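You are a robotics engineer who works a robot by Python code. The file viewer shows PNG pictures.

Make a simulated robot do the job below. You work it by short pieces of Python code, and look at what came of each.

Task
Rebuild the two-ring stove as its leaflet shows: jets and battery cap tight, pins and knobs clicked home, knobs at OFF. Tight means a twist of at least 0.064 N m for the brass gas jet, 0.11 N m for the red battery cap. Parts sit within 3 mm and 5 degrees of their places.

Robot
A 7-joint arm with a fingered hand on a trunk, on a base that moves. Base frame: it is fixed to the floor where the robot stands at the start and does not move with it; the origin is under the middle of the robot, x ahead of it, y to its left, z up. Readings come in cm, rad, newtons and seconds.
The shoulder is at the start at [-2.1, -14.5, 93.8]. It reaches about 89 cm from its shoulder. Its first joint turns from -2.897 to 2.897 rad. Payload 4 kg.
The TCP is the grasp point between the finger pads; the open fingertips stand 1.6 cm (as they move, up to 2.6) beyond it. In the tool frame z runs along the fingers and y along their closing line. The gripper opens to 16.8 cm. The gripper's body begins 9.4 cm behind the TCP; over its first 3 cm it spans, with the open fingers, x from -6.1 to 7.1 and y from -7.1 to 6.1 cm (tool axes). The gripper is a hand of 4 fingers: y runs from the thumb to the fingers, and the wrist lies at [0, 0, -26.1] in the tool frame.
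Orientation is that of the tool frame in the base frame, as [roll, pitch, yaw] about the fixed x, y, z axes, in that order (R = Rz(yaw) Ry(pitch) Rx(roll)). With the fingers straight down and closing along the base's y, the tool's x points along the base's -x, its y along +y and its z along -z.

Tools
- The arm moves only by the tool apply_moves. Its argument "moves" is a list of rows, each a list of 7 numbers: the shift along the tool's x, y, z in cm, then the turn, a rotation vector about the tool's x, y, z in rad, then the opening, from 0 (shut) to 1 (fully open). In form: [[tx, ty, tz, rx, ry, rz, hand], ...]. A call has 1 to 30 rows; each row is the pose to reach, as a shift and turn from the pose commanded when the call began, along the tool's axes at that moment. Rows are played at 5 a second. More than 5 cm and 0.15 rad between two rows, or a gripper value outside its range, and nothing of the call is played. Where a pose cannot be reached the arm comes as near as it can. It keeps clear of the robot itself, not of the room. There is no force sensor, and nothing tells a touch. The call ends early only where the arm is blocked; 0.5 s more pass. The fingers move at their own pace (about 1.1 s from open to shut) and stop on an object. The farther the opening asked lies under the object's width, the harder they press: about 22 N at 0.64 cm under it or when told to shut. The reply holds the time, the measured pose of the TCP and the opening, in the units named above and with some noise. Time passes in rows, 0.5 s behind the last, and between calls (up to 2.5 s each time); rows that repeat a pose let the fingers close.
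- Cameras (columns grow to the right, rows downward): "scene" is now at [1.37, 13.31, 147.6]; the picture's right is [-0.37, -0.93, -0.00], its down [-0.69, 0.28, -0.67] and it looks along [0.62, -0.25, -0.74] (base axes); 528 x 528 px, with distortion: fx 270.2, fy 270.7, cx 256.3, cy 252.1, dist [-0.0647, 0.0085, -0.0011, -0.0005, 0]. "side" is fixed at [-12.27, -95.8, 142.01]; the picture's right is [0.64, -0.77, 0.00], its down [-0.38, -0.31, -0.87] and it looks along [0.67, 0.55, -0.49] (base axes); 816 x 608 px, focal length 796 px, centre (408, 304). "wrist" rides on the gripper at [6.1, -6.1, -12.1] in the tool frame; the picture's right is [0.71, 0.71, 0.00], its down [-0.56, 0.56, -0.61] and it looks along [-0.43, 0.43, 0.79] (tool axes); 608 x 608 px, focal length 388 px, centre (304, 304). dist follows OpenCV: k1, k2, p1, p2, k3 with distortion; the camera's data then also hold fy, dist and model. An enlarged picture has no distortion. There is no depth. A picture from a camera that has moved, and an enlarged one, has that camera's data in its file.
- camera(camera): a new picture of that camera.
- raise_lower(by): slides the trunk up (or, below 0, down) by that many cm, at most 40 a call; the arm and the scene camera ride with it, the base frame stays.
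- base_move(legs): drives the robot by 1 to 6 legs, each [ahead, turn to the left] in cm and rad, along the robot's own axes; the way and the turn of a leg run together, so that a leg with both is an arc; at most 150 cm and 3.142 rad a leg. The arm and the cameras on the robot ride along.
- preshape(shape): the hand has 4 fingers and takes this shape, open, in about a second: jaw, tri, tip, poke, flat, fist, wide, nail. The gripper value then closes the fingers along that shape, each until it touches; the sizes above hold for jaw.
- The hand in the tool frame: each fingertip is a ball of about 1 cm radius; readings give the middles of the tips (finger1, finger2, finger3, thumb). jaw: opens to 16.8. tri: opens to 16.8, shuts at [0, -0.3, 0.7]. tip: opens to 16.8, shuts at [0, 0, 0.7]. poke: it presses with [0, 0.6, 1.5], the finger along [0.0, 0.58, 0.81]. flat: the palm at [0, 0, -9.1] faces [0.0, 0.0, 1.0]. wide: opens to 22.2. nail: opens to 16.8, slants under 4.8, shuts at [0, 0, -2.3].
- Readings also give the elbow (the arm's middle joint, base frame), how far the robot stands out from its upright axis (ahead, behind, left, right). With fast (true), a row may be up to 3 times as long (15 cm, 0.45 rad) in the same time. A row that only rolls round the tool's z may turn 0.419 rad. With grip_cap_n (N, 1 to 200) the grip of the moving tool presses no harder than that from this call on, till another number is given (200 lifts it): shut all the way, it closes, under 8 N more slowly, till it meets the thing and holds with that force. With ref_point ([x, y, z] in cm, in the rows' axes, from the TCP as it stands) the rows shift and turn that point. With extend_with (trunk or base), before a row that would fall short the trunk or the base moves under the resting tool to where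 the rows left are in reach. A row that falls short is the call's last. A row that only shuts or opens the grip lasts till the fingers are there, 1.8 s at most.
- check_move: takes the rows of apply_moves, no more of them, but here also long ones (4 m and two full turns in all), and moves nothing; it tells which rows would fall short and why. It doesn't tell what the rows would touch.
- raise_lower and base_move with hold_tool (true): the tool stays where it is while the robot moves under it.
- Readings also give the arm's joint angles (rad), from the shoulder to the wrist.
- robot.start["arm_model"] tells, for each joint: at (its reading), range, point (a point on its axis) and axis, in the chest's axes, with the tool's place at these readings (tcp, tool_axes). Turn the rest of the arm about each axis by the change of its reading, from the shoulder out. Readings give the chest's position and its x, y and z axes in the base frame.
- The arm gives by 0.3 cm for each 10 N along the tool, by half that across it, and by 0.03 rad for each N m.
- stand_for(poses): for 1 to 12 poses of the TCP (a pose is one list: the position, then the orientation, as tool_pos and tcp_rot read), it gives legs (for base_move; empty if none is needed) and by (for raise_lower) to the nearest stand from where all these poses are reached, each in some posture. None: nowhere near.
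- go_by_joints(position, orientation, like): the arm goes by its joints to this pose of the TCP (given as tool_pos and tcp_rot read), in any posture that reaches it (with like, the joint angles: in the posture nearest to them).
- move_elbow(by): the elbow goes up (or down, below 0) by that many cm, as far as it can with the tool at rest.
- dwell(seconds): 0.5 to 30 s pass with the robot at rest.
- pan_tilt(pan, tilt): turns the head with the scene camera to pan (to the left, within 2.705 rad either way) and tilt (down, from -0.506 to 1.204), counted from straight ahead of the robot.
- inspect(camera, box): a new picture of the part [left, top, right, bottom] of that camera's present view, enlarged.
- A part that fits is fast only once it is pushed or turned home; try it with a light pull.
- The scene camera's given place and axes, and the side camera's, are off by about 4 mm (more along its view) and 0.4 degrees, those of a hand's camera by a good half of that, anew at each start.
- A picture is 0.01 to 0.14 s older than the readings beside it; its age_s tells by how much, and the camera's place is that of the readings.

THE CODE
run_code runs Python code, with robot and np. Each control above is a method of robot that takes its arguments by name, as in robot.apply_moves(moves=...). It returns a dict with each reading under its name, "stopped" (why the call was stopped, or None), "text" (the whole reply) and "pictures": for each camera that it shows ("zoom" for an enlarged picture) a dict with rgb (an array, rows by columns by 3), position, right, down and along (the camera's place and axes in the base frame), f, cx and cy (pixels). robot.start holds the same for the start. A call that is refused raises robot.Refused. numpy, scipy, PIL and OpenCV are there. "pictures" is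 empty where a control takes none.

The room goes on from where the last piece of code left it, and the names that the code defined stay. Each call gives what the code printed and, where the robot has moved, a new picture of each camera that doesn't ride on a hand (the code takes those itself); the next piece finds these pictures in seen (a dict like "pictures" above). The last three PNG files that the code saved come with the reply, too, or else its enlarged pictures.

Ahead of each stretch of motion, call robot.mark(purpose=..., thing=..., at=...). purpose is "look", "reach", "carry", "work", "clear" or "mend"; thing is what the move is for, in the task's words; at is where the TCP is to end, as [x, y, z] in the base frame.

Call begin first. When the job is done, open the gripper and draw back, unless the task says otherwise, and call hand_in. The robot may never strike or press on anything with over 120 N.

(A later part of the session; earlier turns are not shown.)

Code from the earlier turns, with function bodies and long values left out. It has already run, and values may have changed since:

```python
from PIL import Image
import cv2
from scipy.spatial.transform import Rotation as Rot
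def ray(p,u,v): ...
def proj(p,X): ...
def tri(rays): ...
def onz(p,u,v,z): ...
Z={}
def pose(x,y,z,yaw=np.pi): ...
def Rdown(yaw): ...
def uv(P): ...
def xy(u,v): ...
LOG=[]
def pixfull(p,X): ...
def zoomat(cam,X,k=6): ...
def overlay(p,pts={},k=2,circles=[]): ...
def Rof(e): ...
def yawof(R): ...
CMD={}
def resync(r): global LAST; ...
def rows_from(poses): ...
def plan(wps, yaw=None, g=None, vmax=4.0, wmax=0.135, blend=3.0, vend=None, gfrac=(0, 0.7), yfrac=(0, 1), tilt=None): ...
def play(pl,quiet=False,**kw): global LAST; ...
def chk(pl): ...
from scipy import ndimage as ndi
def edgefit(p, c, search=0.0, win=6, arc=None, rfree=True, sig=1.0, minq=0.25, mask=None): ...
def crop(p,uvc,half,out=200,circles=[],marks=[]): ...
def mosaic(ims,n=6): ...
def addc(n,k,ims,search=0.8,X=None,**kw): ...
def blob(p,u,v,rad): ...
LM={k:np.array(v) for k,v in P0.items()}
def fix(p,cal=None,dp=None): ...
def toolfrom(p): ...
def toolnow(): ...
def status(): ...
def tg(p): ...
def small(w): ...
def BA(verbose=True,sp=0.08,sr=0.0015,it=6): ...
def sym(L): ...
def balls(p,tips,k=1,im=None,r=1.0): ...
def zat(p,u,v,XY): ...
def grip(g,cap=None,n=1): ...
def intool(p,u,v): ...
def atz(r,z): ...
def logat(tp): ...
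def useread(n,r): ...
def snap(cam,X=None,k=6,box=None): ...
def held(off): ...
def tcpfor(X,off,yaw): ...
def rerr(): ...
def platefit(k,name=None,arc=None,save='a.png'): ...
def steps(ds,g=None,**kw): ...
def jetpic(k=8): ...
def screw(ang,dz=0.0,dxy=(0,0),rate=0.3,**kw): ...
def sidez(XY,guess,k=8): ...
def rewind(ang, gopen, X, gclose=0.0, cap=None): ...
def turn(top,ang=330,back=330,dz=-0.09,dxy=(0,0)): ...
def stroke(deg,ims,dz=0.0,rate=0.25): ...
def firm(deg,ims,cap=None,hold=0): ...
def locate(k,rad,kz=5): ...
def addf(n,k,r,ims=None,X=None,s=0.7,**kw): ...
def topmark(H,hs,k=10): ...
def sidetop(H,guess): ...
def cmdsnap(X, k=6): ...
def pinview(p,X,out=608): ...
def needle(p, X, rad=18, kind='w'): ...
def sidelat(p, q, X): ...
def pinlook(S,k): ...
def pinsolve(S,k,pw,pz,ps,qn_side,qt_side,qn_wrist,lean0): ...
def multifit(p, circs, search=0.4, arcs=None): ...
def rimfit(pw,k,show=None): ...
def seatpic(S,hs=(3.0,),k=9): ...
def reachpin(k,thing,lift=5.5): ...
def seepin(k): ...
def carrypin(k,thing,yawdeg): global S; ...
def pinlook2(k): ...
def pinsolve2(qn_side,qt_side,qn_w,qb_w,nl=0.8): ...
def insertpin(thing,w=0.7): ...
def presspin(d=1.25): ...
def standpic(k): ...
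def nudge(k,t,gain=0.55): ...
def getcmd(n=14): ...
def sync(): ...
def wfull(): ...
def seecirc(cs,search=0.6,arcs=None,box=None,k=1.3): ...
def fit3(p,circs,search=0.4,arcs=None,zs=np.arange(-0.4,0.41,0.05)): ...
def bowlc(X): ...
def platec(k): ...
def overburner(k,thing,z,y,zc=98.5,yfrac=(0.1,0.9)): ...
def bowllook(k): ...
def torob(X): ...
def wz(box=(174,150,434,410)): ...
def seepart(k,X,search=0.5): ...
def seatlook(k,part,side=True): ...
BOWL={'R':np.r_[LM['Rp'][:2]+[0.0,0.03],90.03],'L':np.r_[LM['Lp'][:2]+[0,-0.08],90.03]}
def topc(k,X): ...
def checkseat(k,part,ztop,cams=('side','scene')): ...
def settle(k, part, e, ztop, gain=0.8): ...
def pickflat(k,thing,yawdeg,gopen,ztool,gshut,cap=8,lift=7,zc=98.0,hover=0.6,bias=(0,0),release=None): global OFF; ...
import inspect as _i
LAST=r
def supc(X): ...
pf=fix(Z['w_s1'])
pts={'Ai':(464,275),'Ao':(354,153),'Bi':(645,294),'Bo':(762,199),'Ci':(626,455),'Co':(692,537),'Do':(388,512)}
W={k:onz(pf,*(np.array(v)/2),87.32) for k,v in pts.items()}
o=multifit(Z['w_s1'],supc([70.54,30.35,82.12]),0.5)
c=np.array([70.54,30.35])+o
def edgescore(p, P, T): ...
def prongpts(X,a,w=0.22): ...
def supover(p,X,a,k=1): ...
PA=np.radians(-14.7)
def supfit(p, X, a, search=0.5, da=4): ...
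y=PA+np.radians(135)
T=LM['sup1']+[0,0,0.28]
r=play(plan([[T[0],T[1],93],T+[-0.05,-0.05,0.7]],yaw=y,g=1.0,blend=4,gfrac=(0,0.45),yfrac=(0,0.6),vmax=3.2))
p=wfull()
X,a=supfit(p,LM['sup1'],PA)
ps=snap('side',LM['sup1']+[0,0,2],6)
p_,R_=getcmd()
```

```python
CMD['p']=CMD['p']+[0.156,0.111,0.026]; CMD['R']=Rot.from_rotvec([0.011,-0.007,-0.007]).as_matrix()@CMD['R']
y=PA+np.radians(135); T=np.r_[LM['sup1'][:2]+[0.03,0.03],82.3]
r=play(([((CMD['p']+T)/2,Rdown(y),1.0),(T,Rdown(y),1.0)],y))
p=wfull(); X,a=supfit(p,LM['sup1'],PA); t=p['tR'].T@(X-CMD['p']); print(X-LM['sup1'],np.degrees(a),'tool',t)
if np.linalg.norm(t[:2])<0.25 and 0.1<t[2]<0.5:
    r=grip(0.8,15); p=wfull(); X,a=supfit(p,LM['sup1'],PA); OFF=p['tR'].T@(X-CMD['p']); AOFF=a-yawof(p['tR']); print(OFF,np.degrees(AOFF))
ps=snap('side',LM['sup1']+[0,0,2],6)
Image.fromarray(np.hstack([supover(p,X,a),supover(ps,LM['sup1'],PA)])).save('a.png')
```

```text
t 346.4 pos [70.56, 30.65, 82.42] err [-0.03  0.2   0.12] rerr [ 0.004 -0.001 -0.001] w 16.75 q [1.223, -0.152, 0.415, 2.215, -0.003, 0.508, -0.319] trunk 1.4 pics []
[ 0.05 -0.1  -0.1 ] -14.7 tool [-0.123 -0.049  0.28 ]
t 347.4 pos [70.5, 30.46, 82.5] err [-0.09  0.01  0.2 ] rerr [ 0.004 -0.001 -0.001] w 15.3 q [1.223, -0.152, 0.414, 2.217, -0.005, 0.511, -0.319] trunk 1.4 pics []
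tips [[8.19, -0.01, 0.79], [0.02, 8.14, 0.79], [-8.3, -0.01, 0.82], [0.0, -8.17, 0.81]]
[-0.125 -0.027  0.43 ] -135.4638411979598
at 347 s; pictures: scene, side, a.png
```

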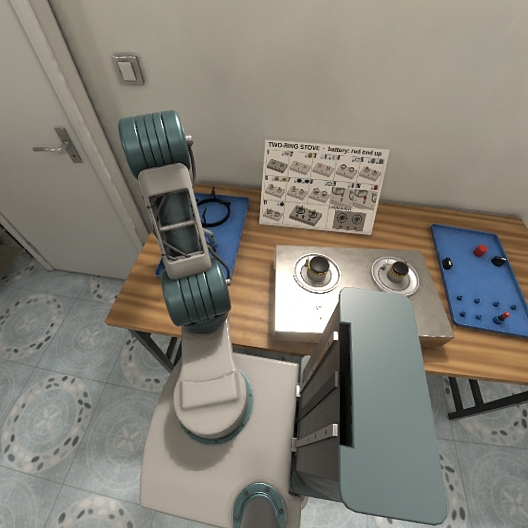

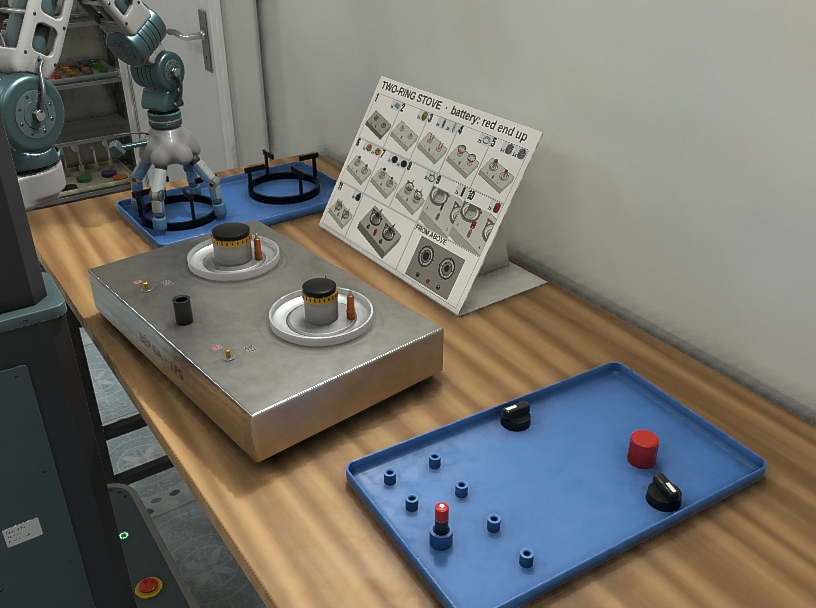

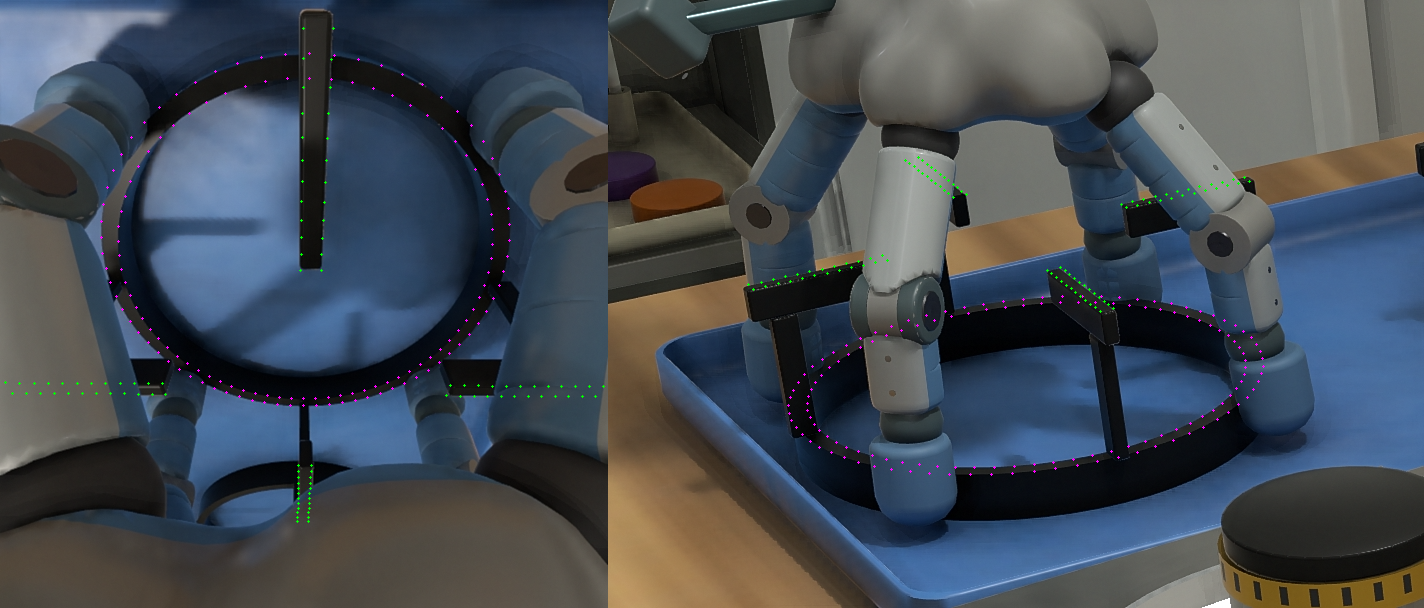

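```python
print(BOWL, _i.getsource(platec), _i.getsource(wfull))
def overseat(k,wps=[]):
    y=np.radians(-9.7)-AOFF; C=BOWL[k]; T=tcpfor([C[0],C[1],0],OFF*[1,1,0],y); T[2]=90.55+1.49+OFF[2]
    pl=plan([[CMD['p'][0],CMD['p'][1],98.5]]+wps+[[T[0],T[1],99.5],T],yaw=y,blend=4,yfrac=(0.2,0.8),vmax=4.3)
    c=robot.check_move(moves=rows_from(pl[0])); print(c['text'][:300]); return pl,T
pl,T=overseat('R'); print(T,len(pl[0]))
```

```text
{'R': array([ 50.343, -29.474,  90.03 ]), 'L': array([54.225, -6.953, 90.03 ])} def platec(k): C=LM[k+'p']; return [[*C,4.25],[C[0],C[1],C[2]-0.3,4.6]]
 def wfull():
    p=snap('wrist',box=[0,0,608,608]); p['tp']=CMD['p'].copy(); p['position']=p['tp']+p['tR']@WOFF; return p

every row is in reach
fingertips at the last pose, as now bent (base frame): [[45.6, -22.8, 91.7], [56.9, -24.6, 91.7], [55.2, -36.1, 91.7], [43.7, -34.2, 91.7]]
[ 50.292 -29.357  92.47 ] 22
at 347 s; pictures: scene, side
```

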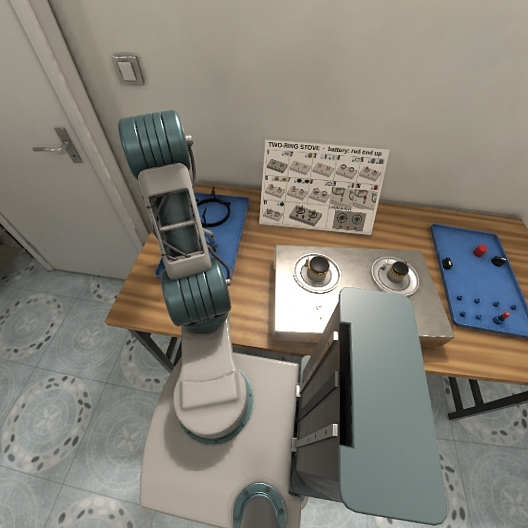

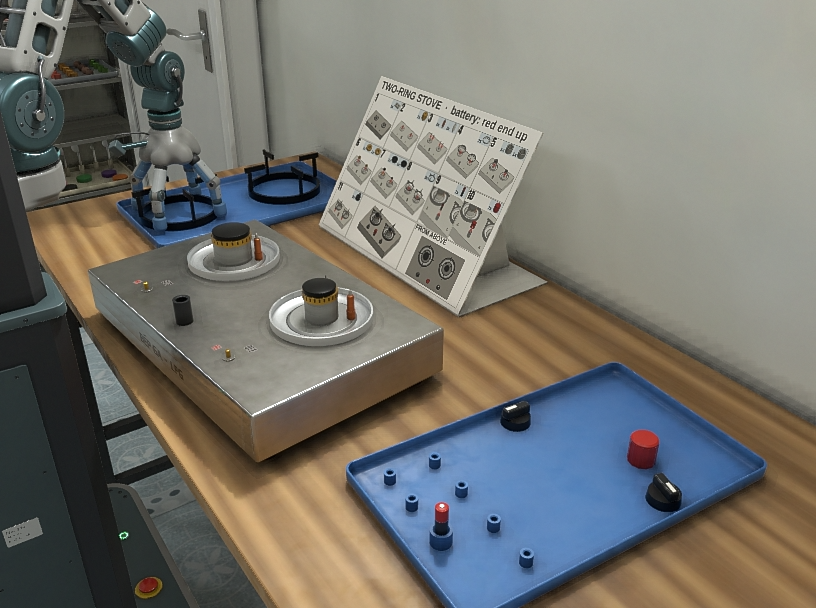

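```python
robot.mark(purpose='carry',thing='pan support',at=list(np.round(T-[0,0,1.9],1)))
r=play(pl)
def suplook(k):
    p=wfull(); X0=CMD['p']+p['tR']@OFF; a0=yawof(p['tR'])+AOFF; X,a=supfit(p,X0,a0,0.3,2); print('slip',X-X0,np.degrees(a-a0),'prong az',np.degrees(a))
    B=BOWL[k]; dz=LAST['tool_pos'][2]-CMD['p'][2]; rc=2.2 if k=='R' else 2.8
    cs=[[B[0],B[1],B[2]-dz,6.56]]+[[c[0],c[1],c[2]-dz,c[3]] for c in platec(k)]+[[LM[k+'h'][0],LM[k+'h'][1],93.85-dz,rc]]
    o=fit3(p,cs,0.5,zs=np.arange(-0.2,0.21,0.1)); e=X[:2]-B[:2]-o[:2]; print('arm err',-o,'read',rerr(),'support - bowl',e,'gap over rim',X[2]-1.49-(B[2]-dz+o[2]))
    im=supover(p,X,a,1); im2=overlay(fix(p),{},1,[[c[0]+o[0],c[1]+o[1],c[2]+o[2],c[3]] for c in cs]); ps=snap('side',B+[0,0,1],5.5)
    Xw=X-o+[0,0,dz]*np.array(1)-[0,0,0]; Xw[2]=X[2]+dz-o[2]
    Image.fromarray(np.hstack([im,im2])).save('a.png'); Image.fromarray(overlay(fix(ps),{},2,supc(Xw)+[[*B,6.81]])).save('b.png'); return e,X,a
e,X,a=suplook('R')
```

```text
t 352.4 pos [50.31, -29.28, 92.36] err [ 0.02  0.08 -0.11] rerr [-0.002  0.003  0.003] w 15.27 q [2.26, 0.164, 0.508, 1.609, 0.002, 1.023, -1.772] trunk 1.4 pics []
slip [ 0.05  0.   -0.05] 0.0 prong az -9.52771782820486
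arm err [0.099 0.033 0.2  ] read [ 0.018  0.077 -0.11 ] support - bowl [0.148 0.032] gap over rim 0.5605419476976294
at 352 s; pictures: scene, side, a.png, b.png
```

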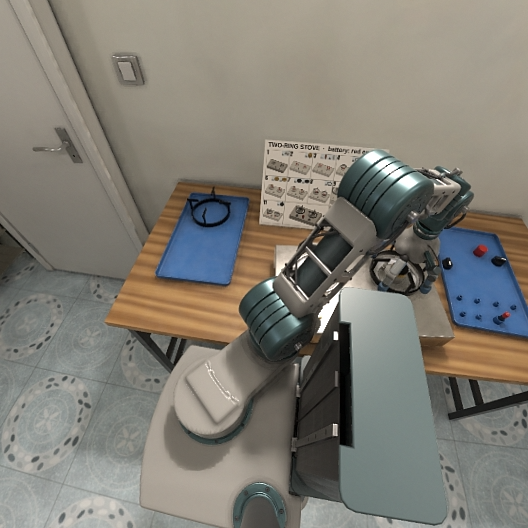

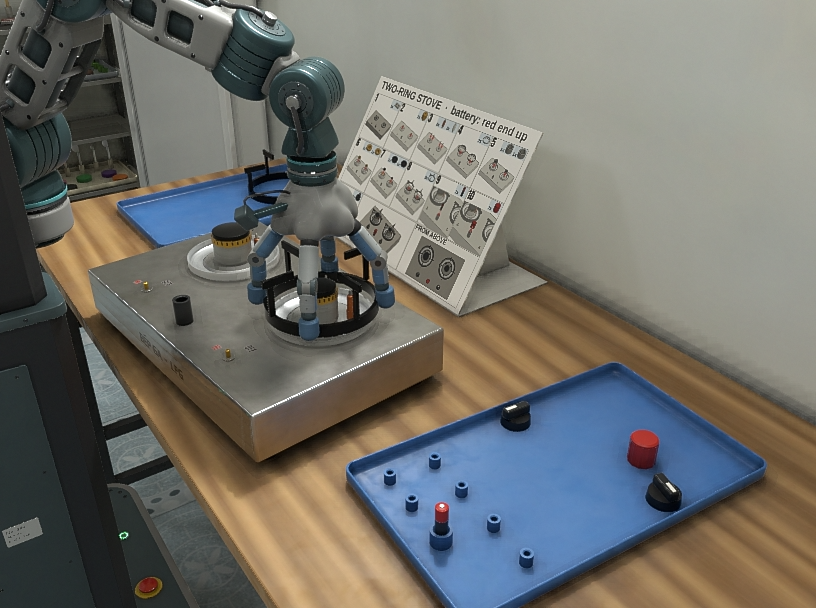

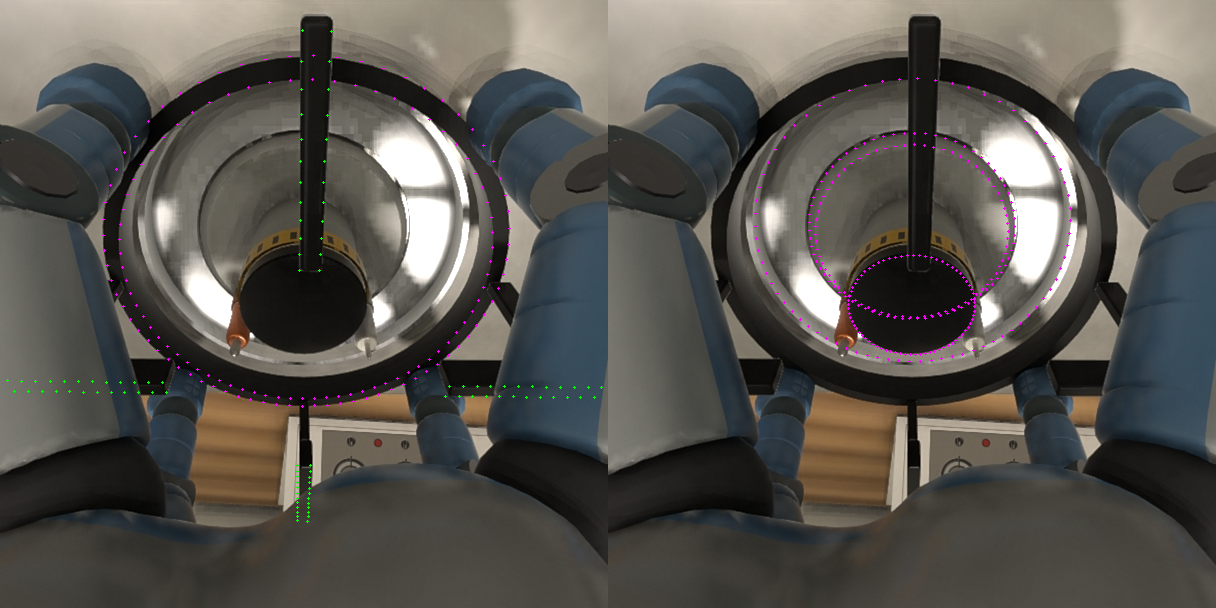

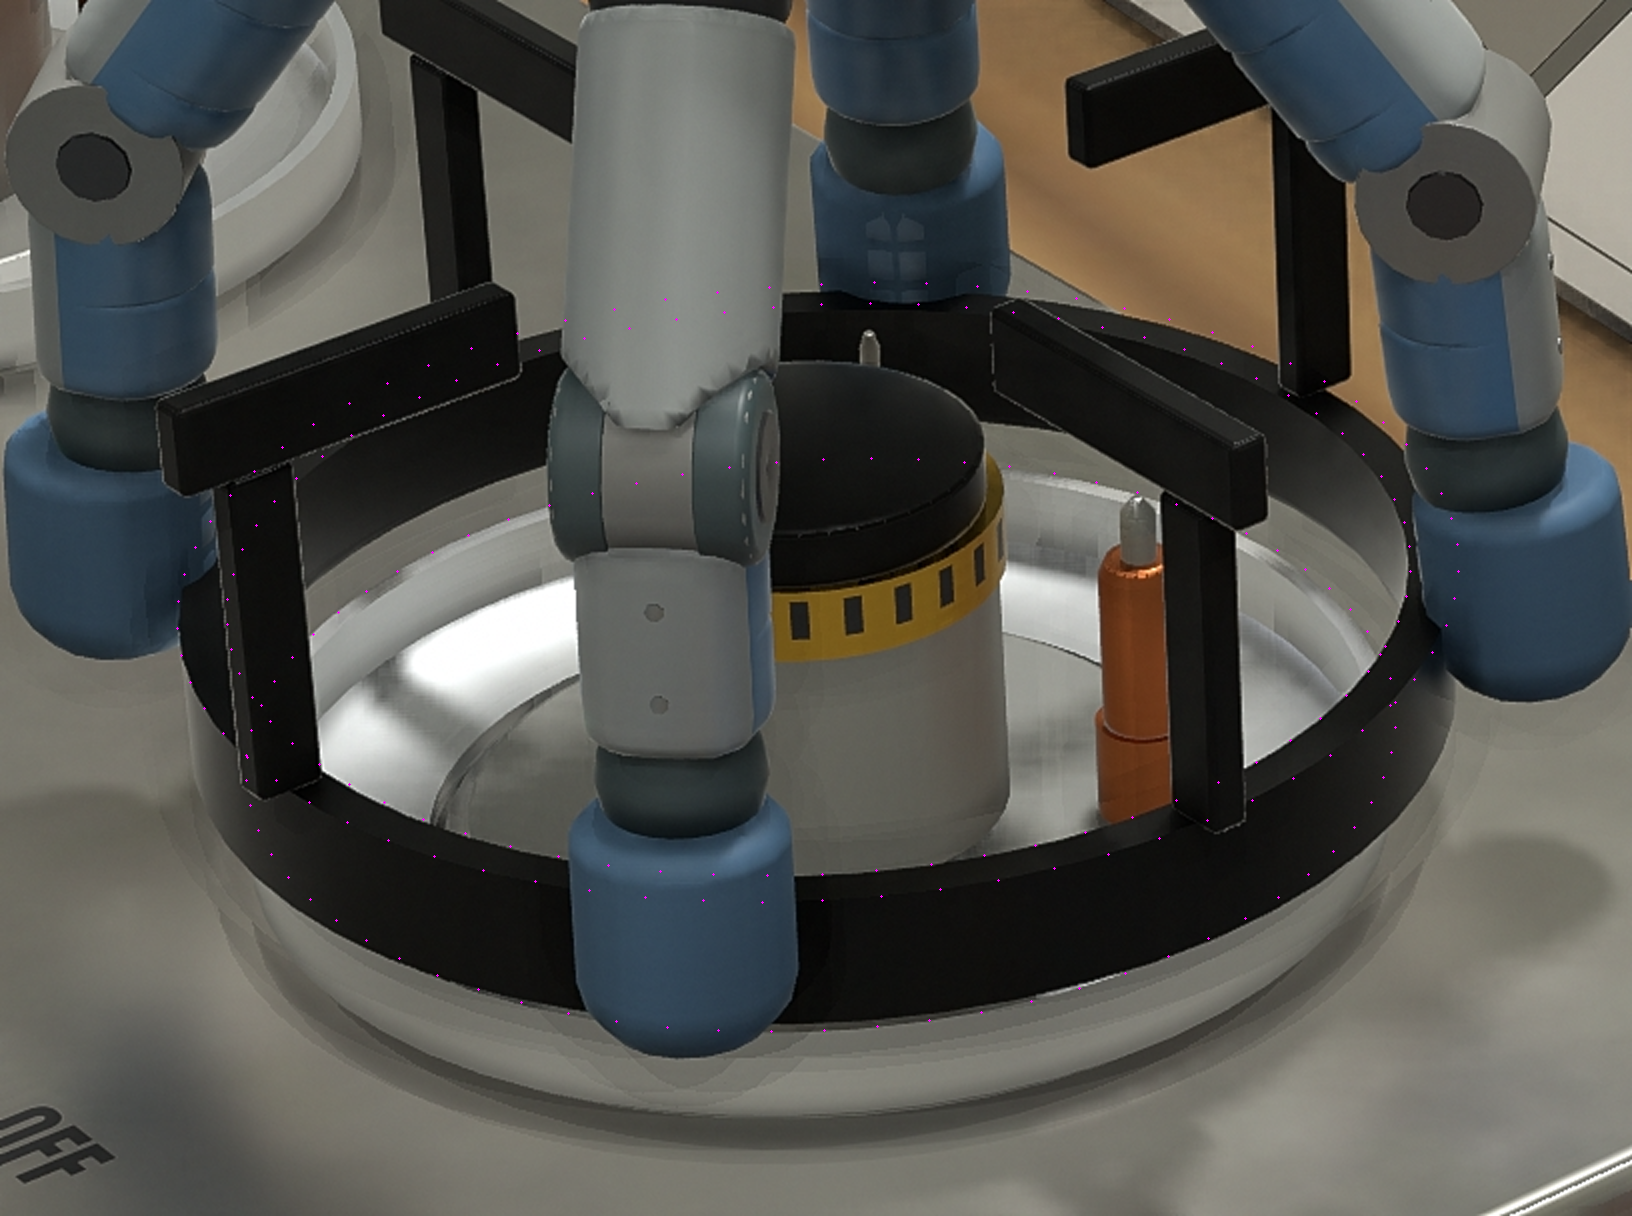

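```python
def supext(k,z):
    B=BOWL[k]; out=[]
    for cam,kk in(('side',5.5),('scene',6)):
        p=snap(cam,B+[0,0,2],kk); Xs=np.r_[B[:2],z]; P,T=prongpts(Xs,np.radians(-9.7)); th=np.linspace(0,2*np.pi,120,endpoint=False)
        P=np.vstack([P]+[np.c_[Xs[0]+rr*np.cos(th),Xs[1]+rr*np.sin(th),z+0*th] for rr in(7.52,6.95)]); T=np.vstack([T]+[np.c_[-np.sin(th),np.cos(th),0*th]]*2)
        g=np.arange(-0.4,0.41,0.025); D=np.array([[x,y,0] for x in g for y in g]); s=edgescore(p,P[None]+D[:,None],T[None]); o=D[s.argmax()]
        oc=multifit(p,platec(k)+[[B[0],B[1],B[2],6.56],[B[0],B[1],88.7,6.81],[*LM[k+'h'][:2],93.85,2.2 if k=='R' else 2.8]],0.3); print(cam,'support',o[:2],'burner',oc,'diff',o[:2]-oc); out.append(supover(p,Xs+o,np.radians(-9.7))[:528])
    return np.hstack(out)
Image.fromarray(supext('R',LAST['tool_pos'][2]-OFF[2])).save('a.png'); print(LAST['tool_pos'][2]-OFF[2])
```

```text
side support [0.25  0.175] burner [0.165 0.295] diff [ 0.085 -0.12 ]
scene support [0.3   0.175] burner [0.16 0.18] diff [ 0.14  -0.005]
91.93044201905077
at 352 s; pictures: a.png
```

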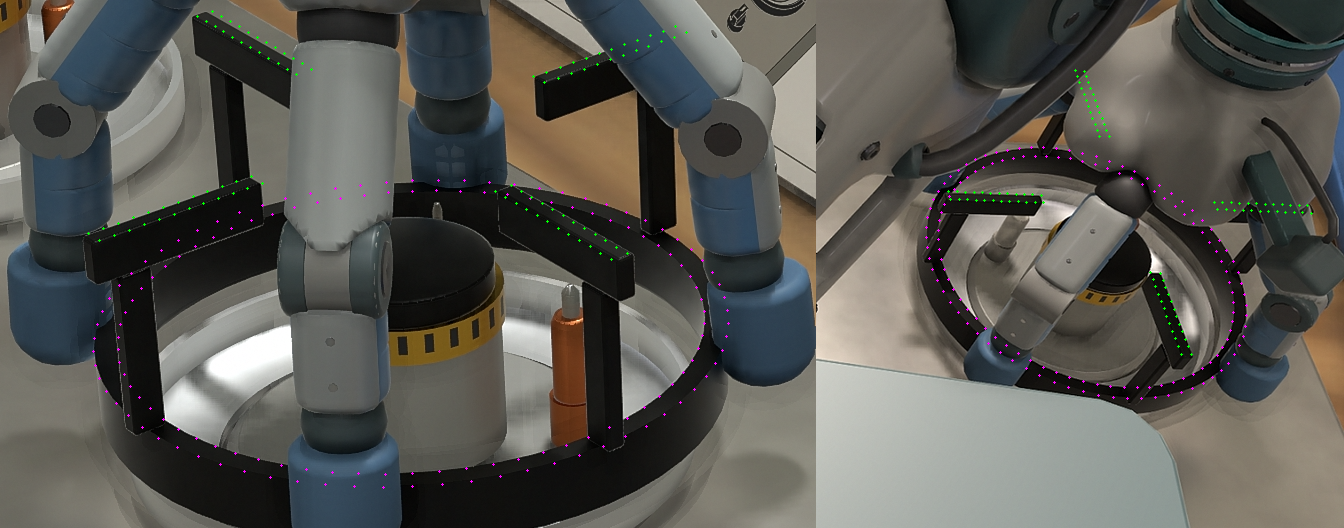

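```python
r=steps([[-0.12,0,-0.15],[-0.12,0,-0.5],[-0.12,0,-0.9]]); e,X,a=suplook('R')
if rerr()[2]<0.18 and abs((X-CMD['p'])[2]+OFF[2])<0.16:
    r=steps([[-0.5*e[0],-0.5*e[1],-0.5],[-0.5*e[0],-0.5*e[1],-0.85],[-0.5*e[0],-0.5*e[1],-1.05]]); e,X,a=suplook('R'); print('ring top',LAST['tool_pos'][2]-OFF[2])
```

```text
t 353.5 pos [50.35, -29.33, 91.54] err [ 0.18  0.03 -0.03] rerr [-0.002  0.003  0.003] w 15.27 q [2.26, 0.166, 0.524, 1.618, 0.002, 0.998, -1.773] trunk 1.4 pics []
slip [ 0.05  0.   -0.05] 0.0 prong az -9.52771782820486
arm err [ 0.305  0.015 -0.   ] read [ 0.178  0.027 -0.03 ] support - bowl [0.234 0.014] gap over rim -0.4594580523023666
t 354.6 pos [50.0, -29.29, 90.68] err [-0.05  0.07  0.16] rerr [ 0.002 -0.002  0.001] w 15.2 q [2.262, 0.171, 0.536, 1.634, -0.003, 0.972, -1.773] trunk 1.4 pics []
slip [0.07 0.02 0.  ] 0.5000000000000007 prong az -9.14230938723101
arm err [ 0.115  0.04  -0.   ] read [-0.055  0.074  0.16 ] support - bowl [-0.051  0.054] gap over rim -1.2697515302464524
ring top 90.25044201905078
at 355 s; pictures: scene, side, a.png, b.png
```

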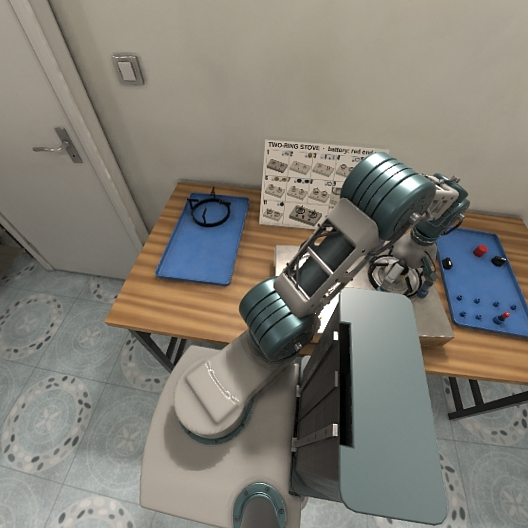

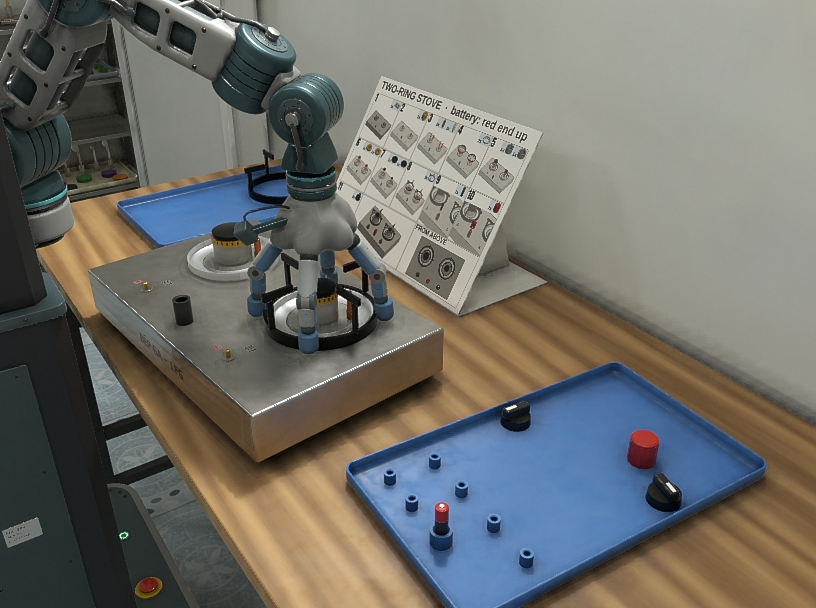

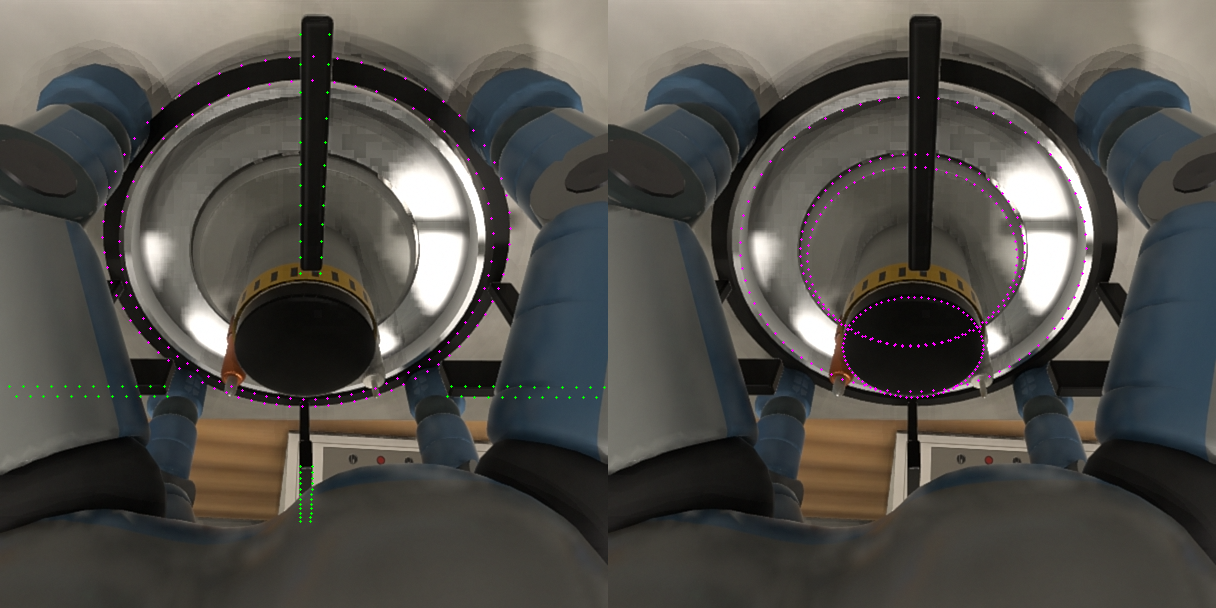

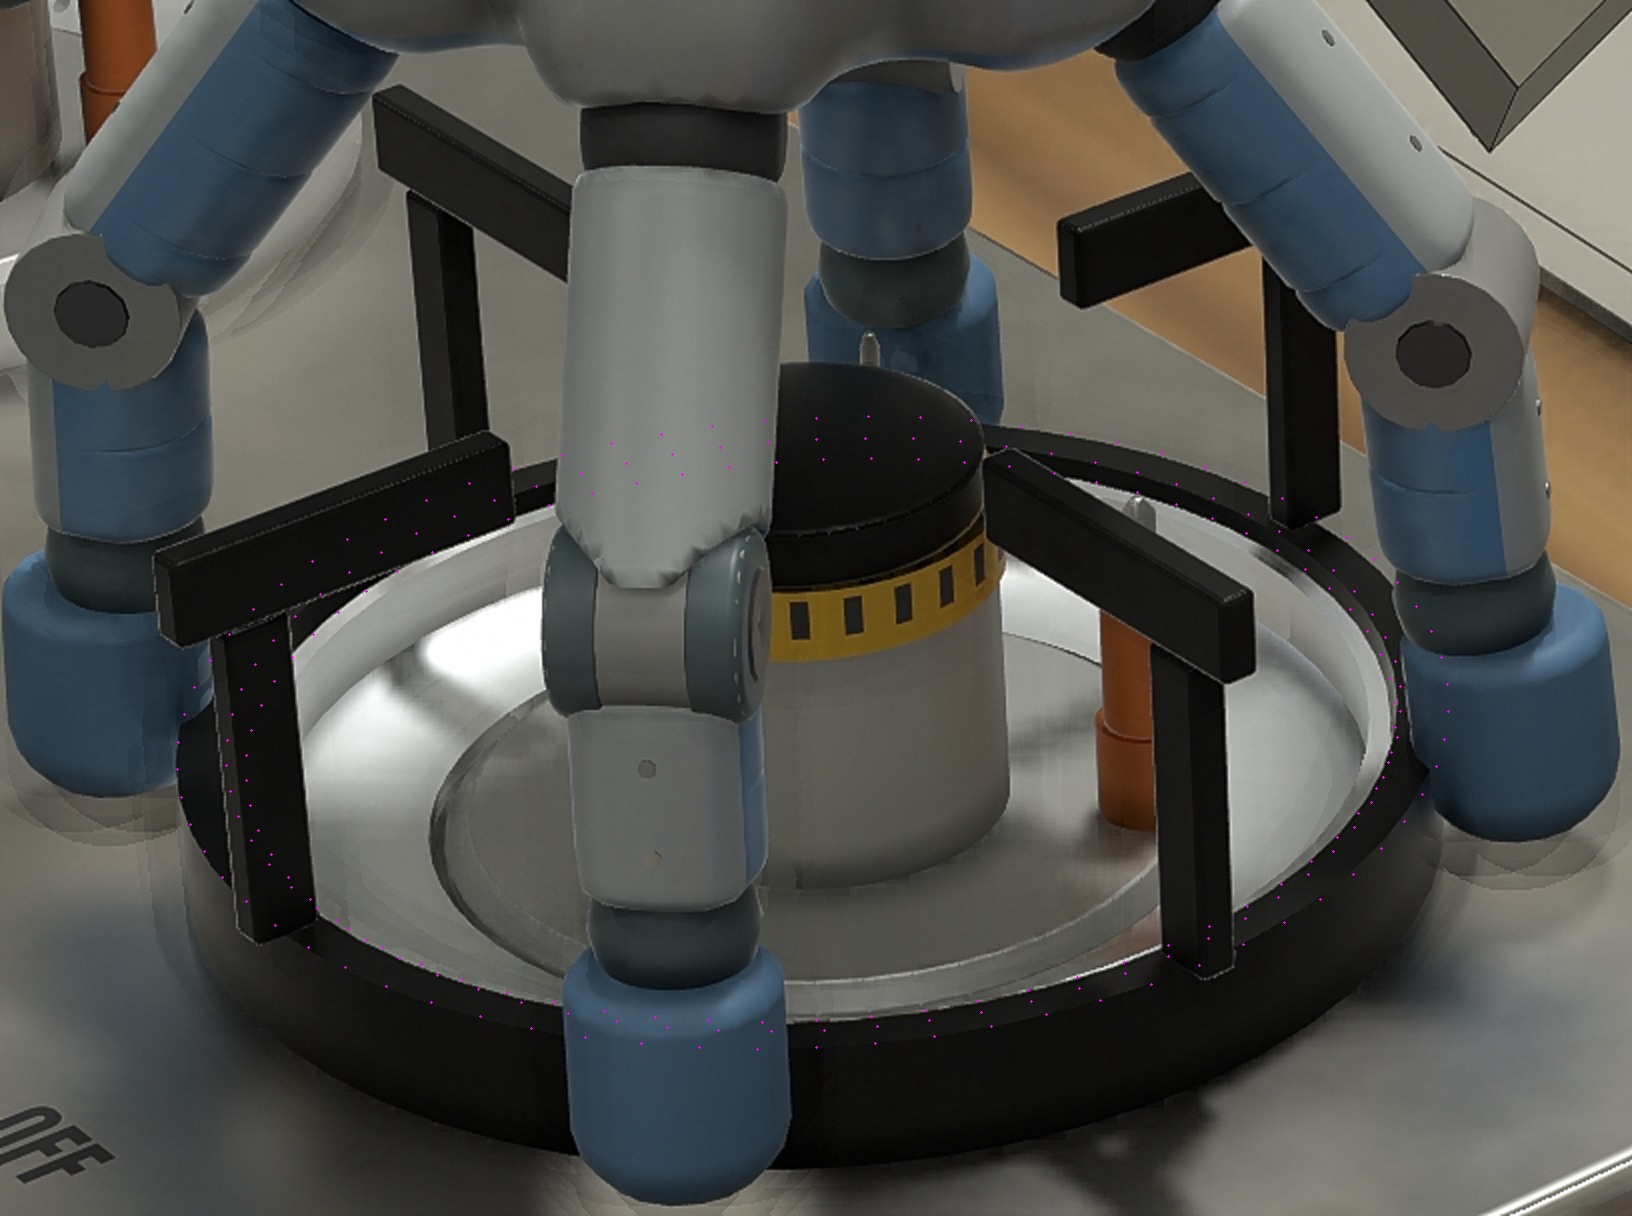

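```python
robot.mark(purpose='clear',thing='pan support',at=list(np.round(CMD['p'],1)))
r=grip(1.0)
y=PA+np.radians(135); T=LM['sup2']+[0,0,0.2]
pl=plan([CMD['p']+[0,0,11.0],[70,12,100],[T[0]-1,T[1],94],T+[0,0,0.75]],yaw=y,blend=4,yfrac=(0.2,0.7),vmax=4.3)
c=robot.check_move(moves=rows_from(pl[0])); print(c['text'][:300],len(pl[0])); print(np.round([p[0] for p in pl[0]],1))
```

```text
t 355.7 pos [50.16, -29.33, 90.47] err [ 0.11  0.03 -0.05] rerr [-0.003  0.     0.002] w 16.78 q [2.26, 0.169, 0.538, 1.635, 0.002, 0.967, -1.777] trunk 1.4 pics []
tips [[9.26, 0.04, 0.68], [0.02, 9.27, 0.76], [-9.24, 0.02, 0.71], [0.07, -9.26, 0.69]]
every row is in reach
fingertips at the last pose, as now bent (base frame): [[87.8, 32.4, 82.4], [100.5, 29.0, 82.4], [97.2, 16.3, 82.4], [84.5, 19.7, 82.4]] 24
[[ 50.1 -29.4  91.9]
 [ 50.1 -29.4  94.7]
 [ 50.1 -29.2  98.9]
 [ 51.4 -26.6 101.4]
 [ 53.2 -22.8 101.3]
 [ 55.  -19.1 101.1]
 [ 56.8 -15.3 101. ]
 [ 58.6 -11.6 100.9]
 [ 60.5  -7.8 100.7]
 [ 62.3  -4.  100.6]
 [ 64.1  -0.3 100.5]
 [ 65.9   3.5 100.3]
 [ 67.7   7.2 100.2]
 [ 69.8  10.8  99.9]
 [ 72.8  13.6  99.2]
 [ 76.3  15.6  98.2]
 [ 79.8  17.6  97.3]
 [ 83.4  19.6  96.3]
 [ 86.9  21.7  95.3]
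 [ 90.2  23.6  93.8]
 [ 91.9  24.3  90.2]
 [ 92.2  24.3  86.6]
 [ 92.4  24.3  84.3]
 [ 92.5  24.3  83.1]]
at 356 s; pictures: scene, side
```

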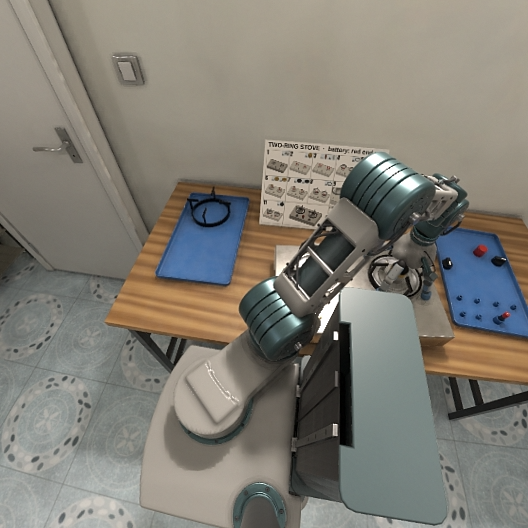

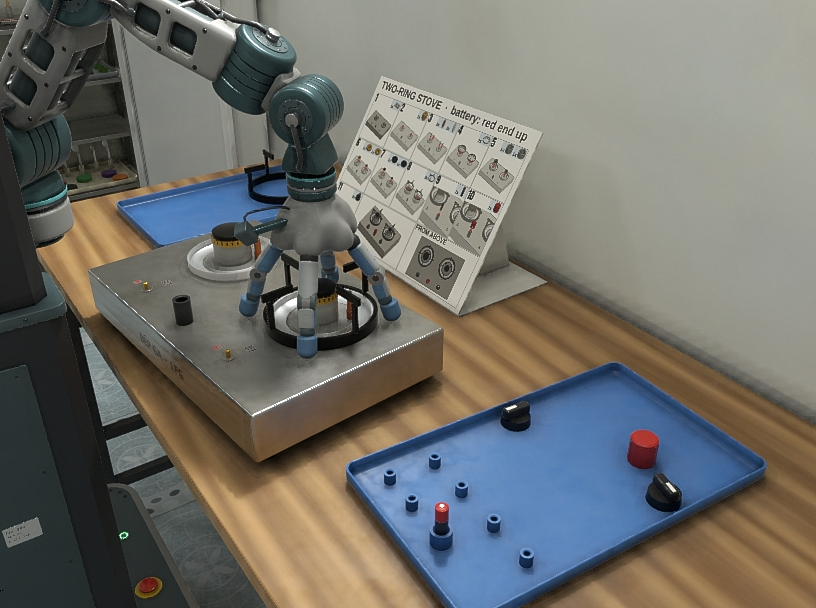

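```python
robot.mark(purpose='reach',thing='second pan support',at=list(np.round(T,1)))
r=play(pl)
p=wfull(); X,a=supfit(p,LM['sup2'],PA); t=p['tR'].T@(X-CMD['p']); print(X-LM['sup2'],np.degrees(a),'tool',t)
d=CMD['R']@(t-[-0.1,-0.02,0.3]); print(d)
if np.linalg.norm(d[:2])<0.5:
    r=steps([[0.8*d[0],0.8*d[1],d[2]*0.5],[0.8*d[0],0.8*d[1],d[2]]]); p=wfull(); X,a=supfit(p,LM['sup2'],PA); t=p['tR'].T@(X-CMD['p']); print(X-LM['sup2'],np.degrees(a),'tool',t)
    if np.linalg.norm(t[:2])<0.3 and 0.1<t[2]<0.5:
        r=grip(0.8,15); p=wfull(); X,a=supfit(p,LM['sup2'],PA); OFF=p['tR'].T@(X-CMD['p']); AOFF=a-yawof(p['tR']); print(OFF,np.degrees(AOFF))
Image.fromarray(supover(p,X,a)).save('a.png')
Image.fromarray(supext('R',90.13)).save('b.png')
```

```text
t 360.9 pos [92.52, 24.36, 83.19] err [-0.01  0.03  0.12] rerr [-0.001 -0.002  0.002] w 16.76 q [1.229, 0.04, 1.08, 0.935, 0.003, 1.122, -0.522] trunk 1.4 pics []
[ 0.   -0.2  -0.15] -14.7 tool [-0.17  -0.103  1.1  ]
[-0.036 -0.103 -0.8  ]
t 361.7 pos [92.58, 24.19, 82.49] err [ 0.08 -0.06  0.22] rerr [-0.002 -0.004  0.002] w 16.76 q [1.23, 0.042, 1.094, 0.939, 0.003, 1.105, -0.525] trunk 1.4 pics []
[-0.02 -0.05 -0.15] -14.7 tool [0.024 0.023 0.3  ]
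t 362.6 pos [92.59, 24.17, 82.49] err [ 0.09 -0.08  0.22] rerr [ 0.    -0.004  0.003] w 14.76 q [1.23, 0.042, 1.094, 0.939, 0.003, 1.105, -0.527] trunk 1.4 pics []
tips [[8.23, 0.05, 0.7], [-0.02, 8.17, 0.64], [-8.08, -0.04, 0.77], [0.08, -8.03, 0.72]]
[0.051 0.016 0.3  ] -135.19302431601213
side support [0.025 0.2  ] burner [-0.14   0.015] diff [0.165 0.185]
scene support [0.075 0.15 ] burner [0.04  0.185] diff [ 0.035 -0.035]
at 363 s; pictures: scene, side, a.png, b.png
```

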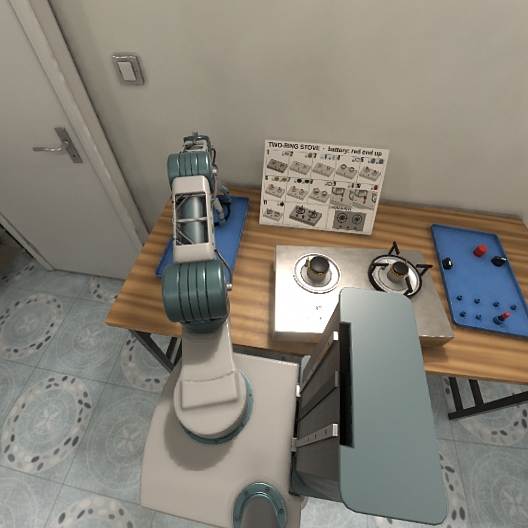

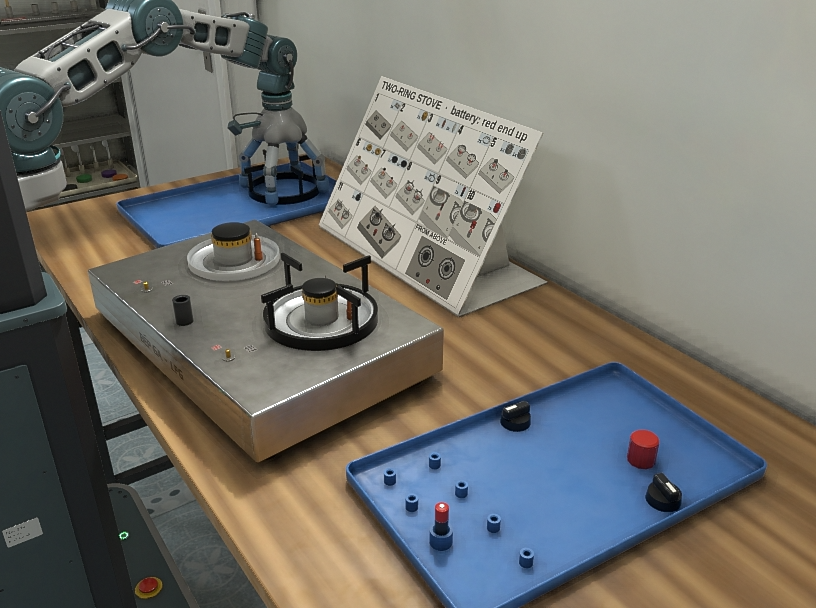

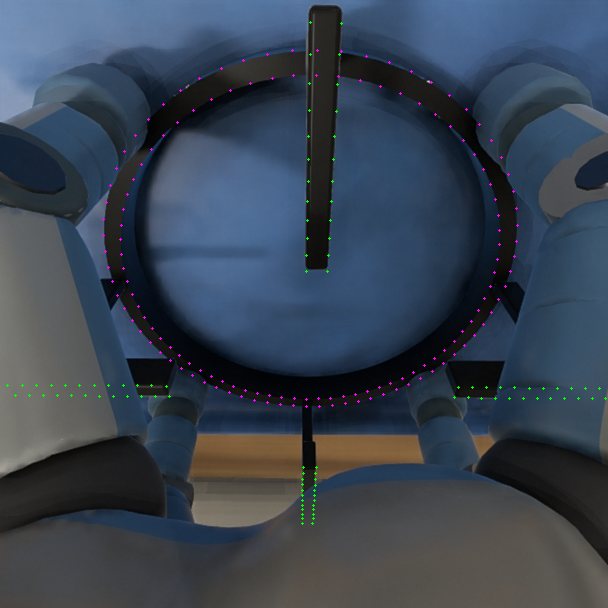

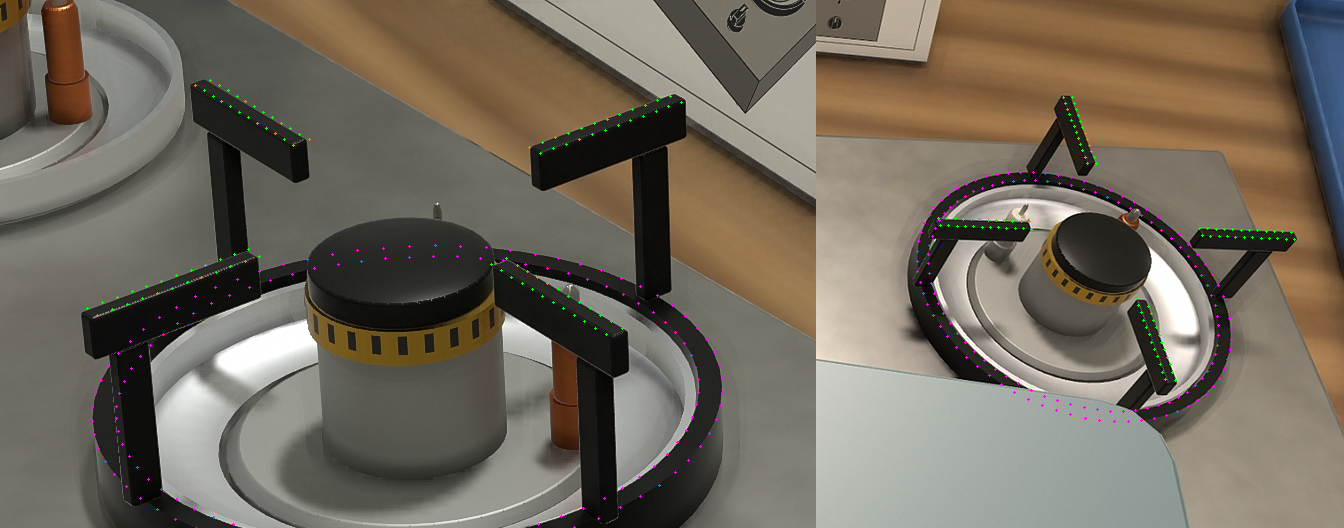

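```python
y=np.radians(-9.7)-AOFF; C=BOWL['L']; T=tcpfor([C[0],C[1],0],OFF*[1,1,0],y); T[2]=90.5+1.49+OFF[2]; T[:2]+=[-0.1,0]
pl=plan([CMD['p']+[0,0,10],[72,15,99],[T[0],T[1],99.7],T],yaw=y,blend=4,yfrac=(0.2,0.8),vmax=4.2)
c=robot.check_move(moves=rows_from(pl[0])); print(c['text'][:100])
robot.mark(purpose='carry',thing='second pan support',at=list(np.round(T-[0,0,1.9],1)))
r=play(pl); e,X,a=suplook('L'); Image.fromarray(supext('L',LAST['tool_pos'][2]-OFF[2])).save('b.png')
```

```text
every row is in reach
fingertips at the last pose, as now bent (base frame): [[49.4, -0.3, 91.6], [6
t 366.9 pos [53.95, -7.23, 92.06] err [-0.19 -0.23 -0.23] rerr [-0.003  0.     0.002] w 14.78 q [1.958, 0.173, -0.017, 2.356, 0.002, 0.801, -1.473] trunk 1.4 pics []
slip [ 0.05  0.   -0.05] 0.0 prong az -9.600675623335677
arm err [-0.323 -0.237  0.1  ] read [-0.192 -0.226 -0.23 ] support - bowl [-0.373 -0.238] gap over rim 0.2900960555505492
side support [-0.2   -0.025] burner [0.005 0.025] diff [-0.205 -0.05 ]
scene support [-0.15 -0.15] burner [0.16 0.15] diff [-0.31 -0.3 ]
at 367 s; pictures: scene, side, a.png, b.png
```

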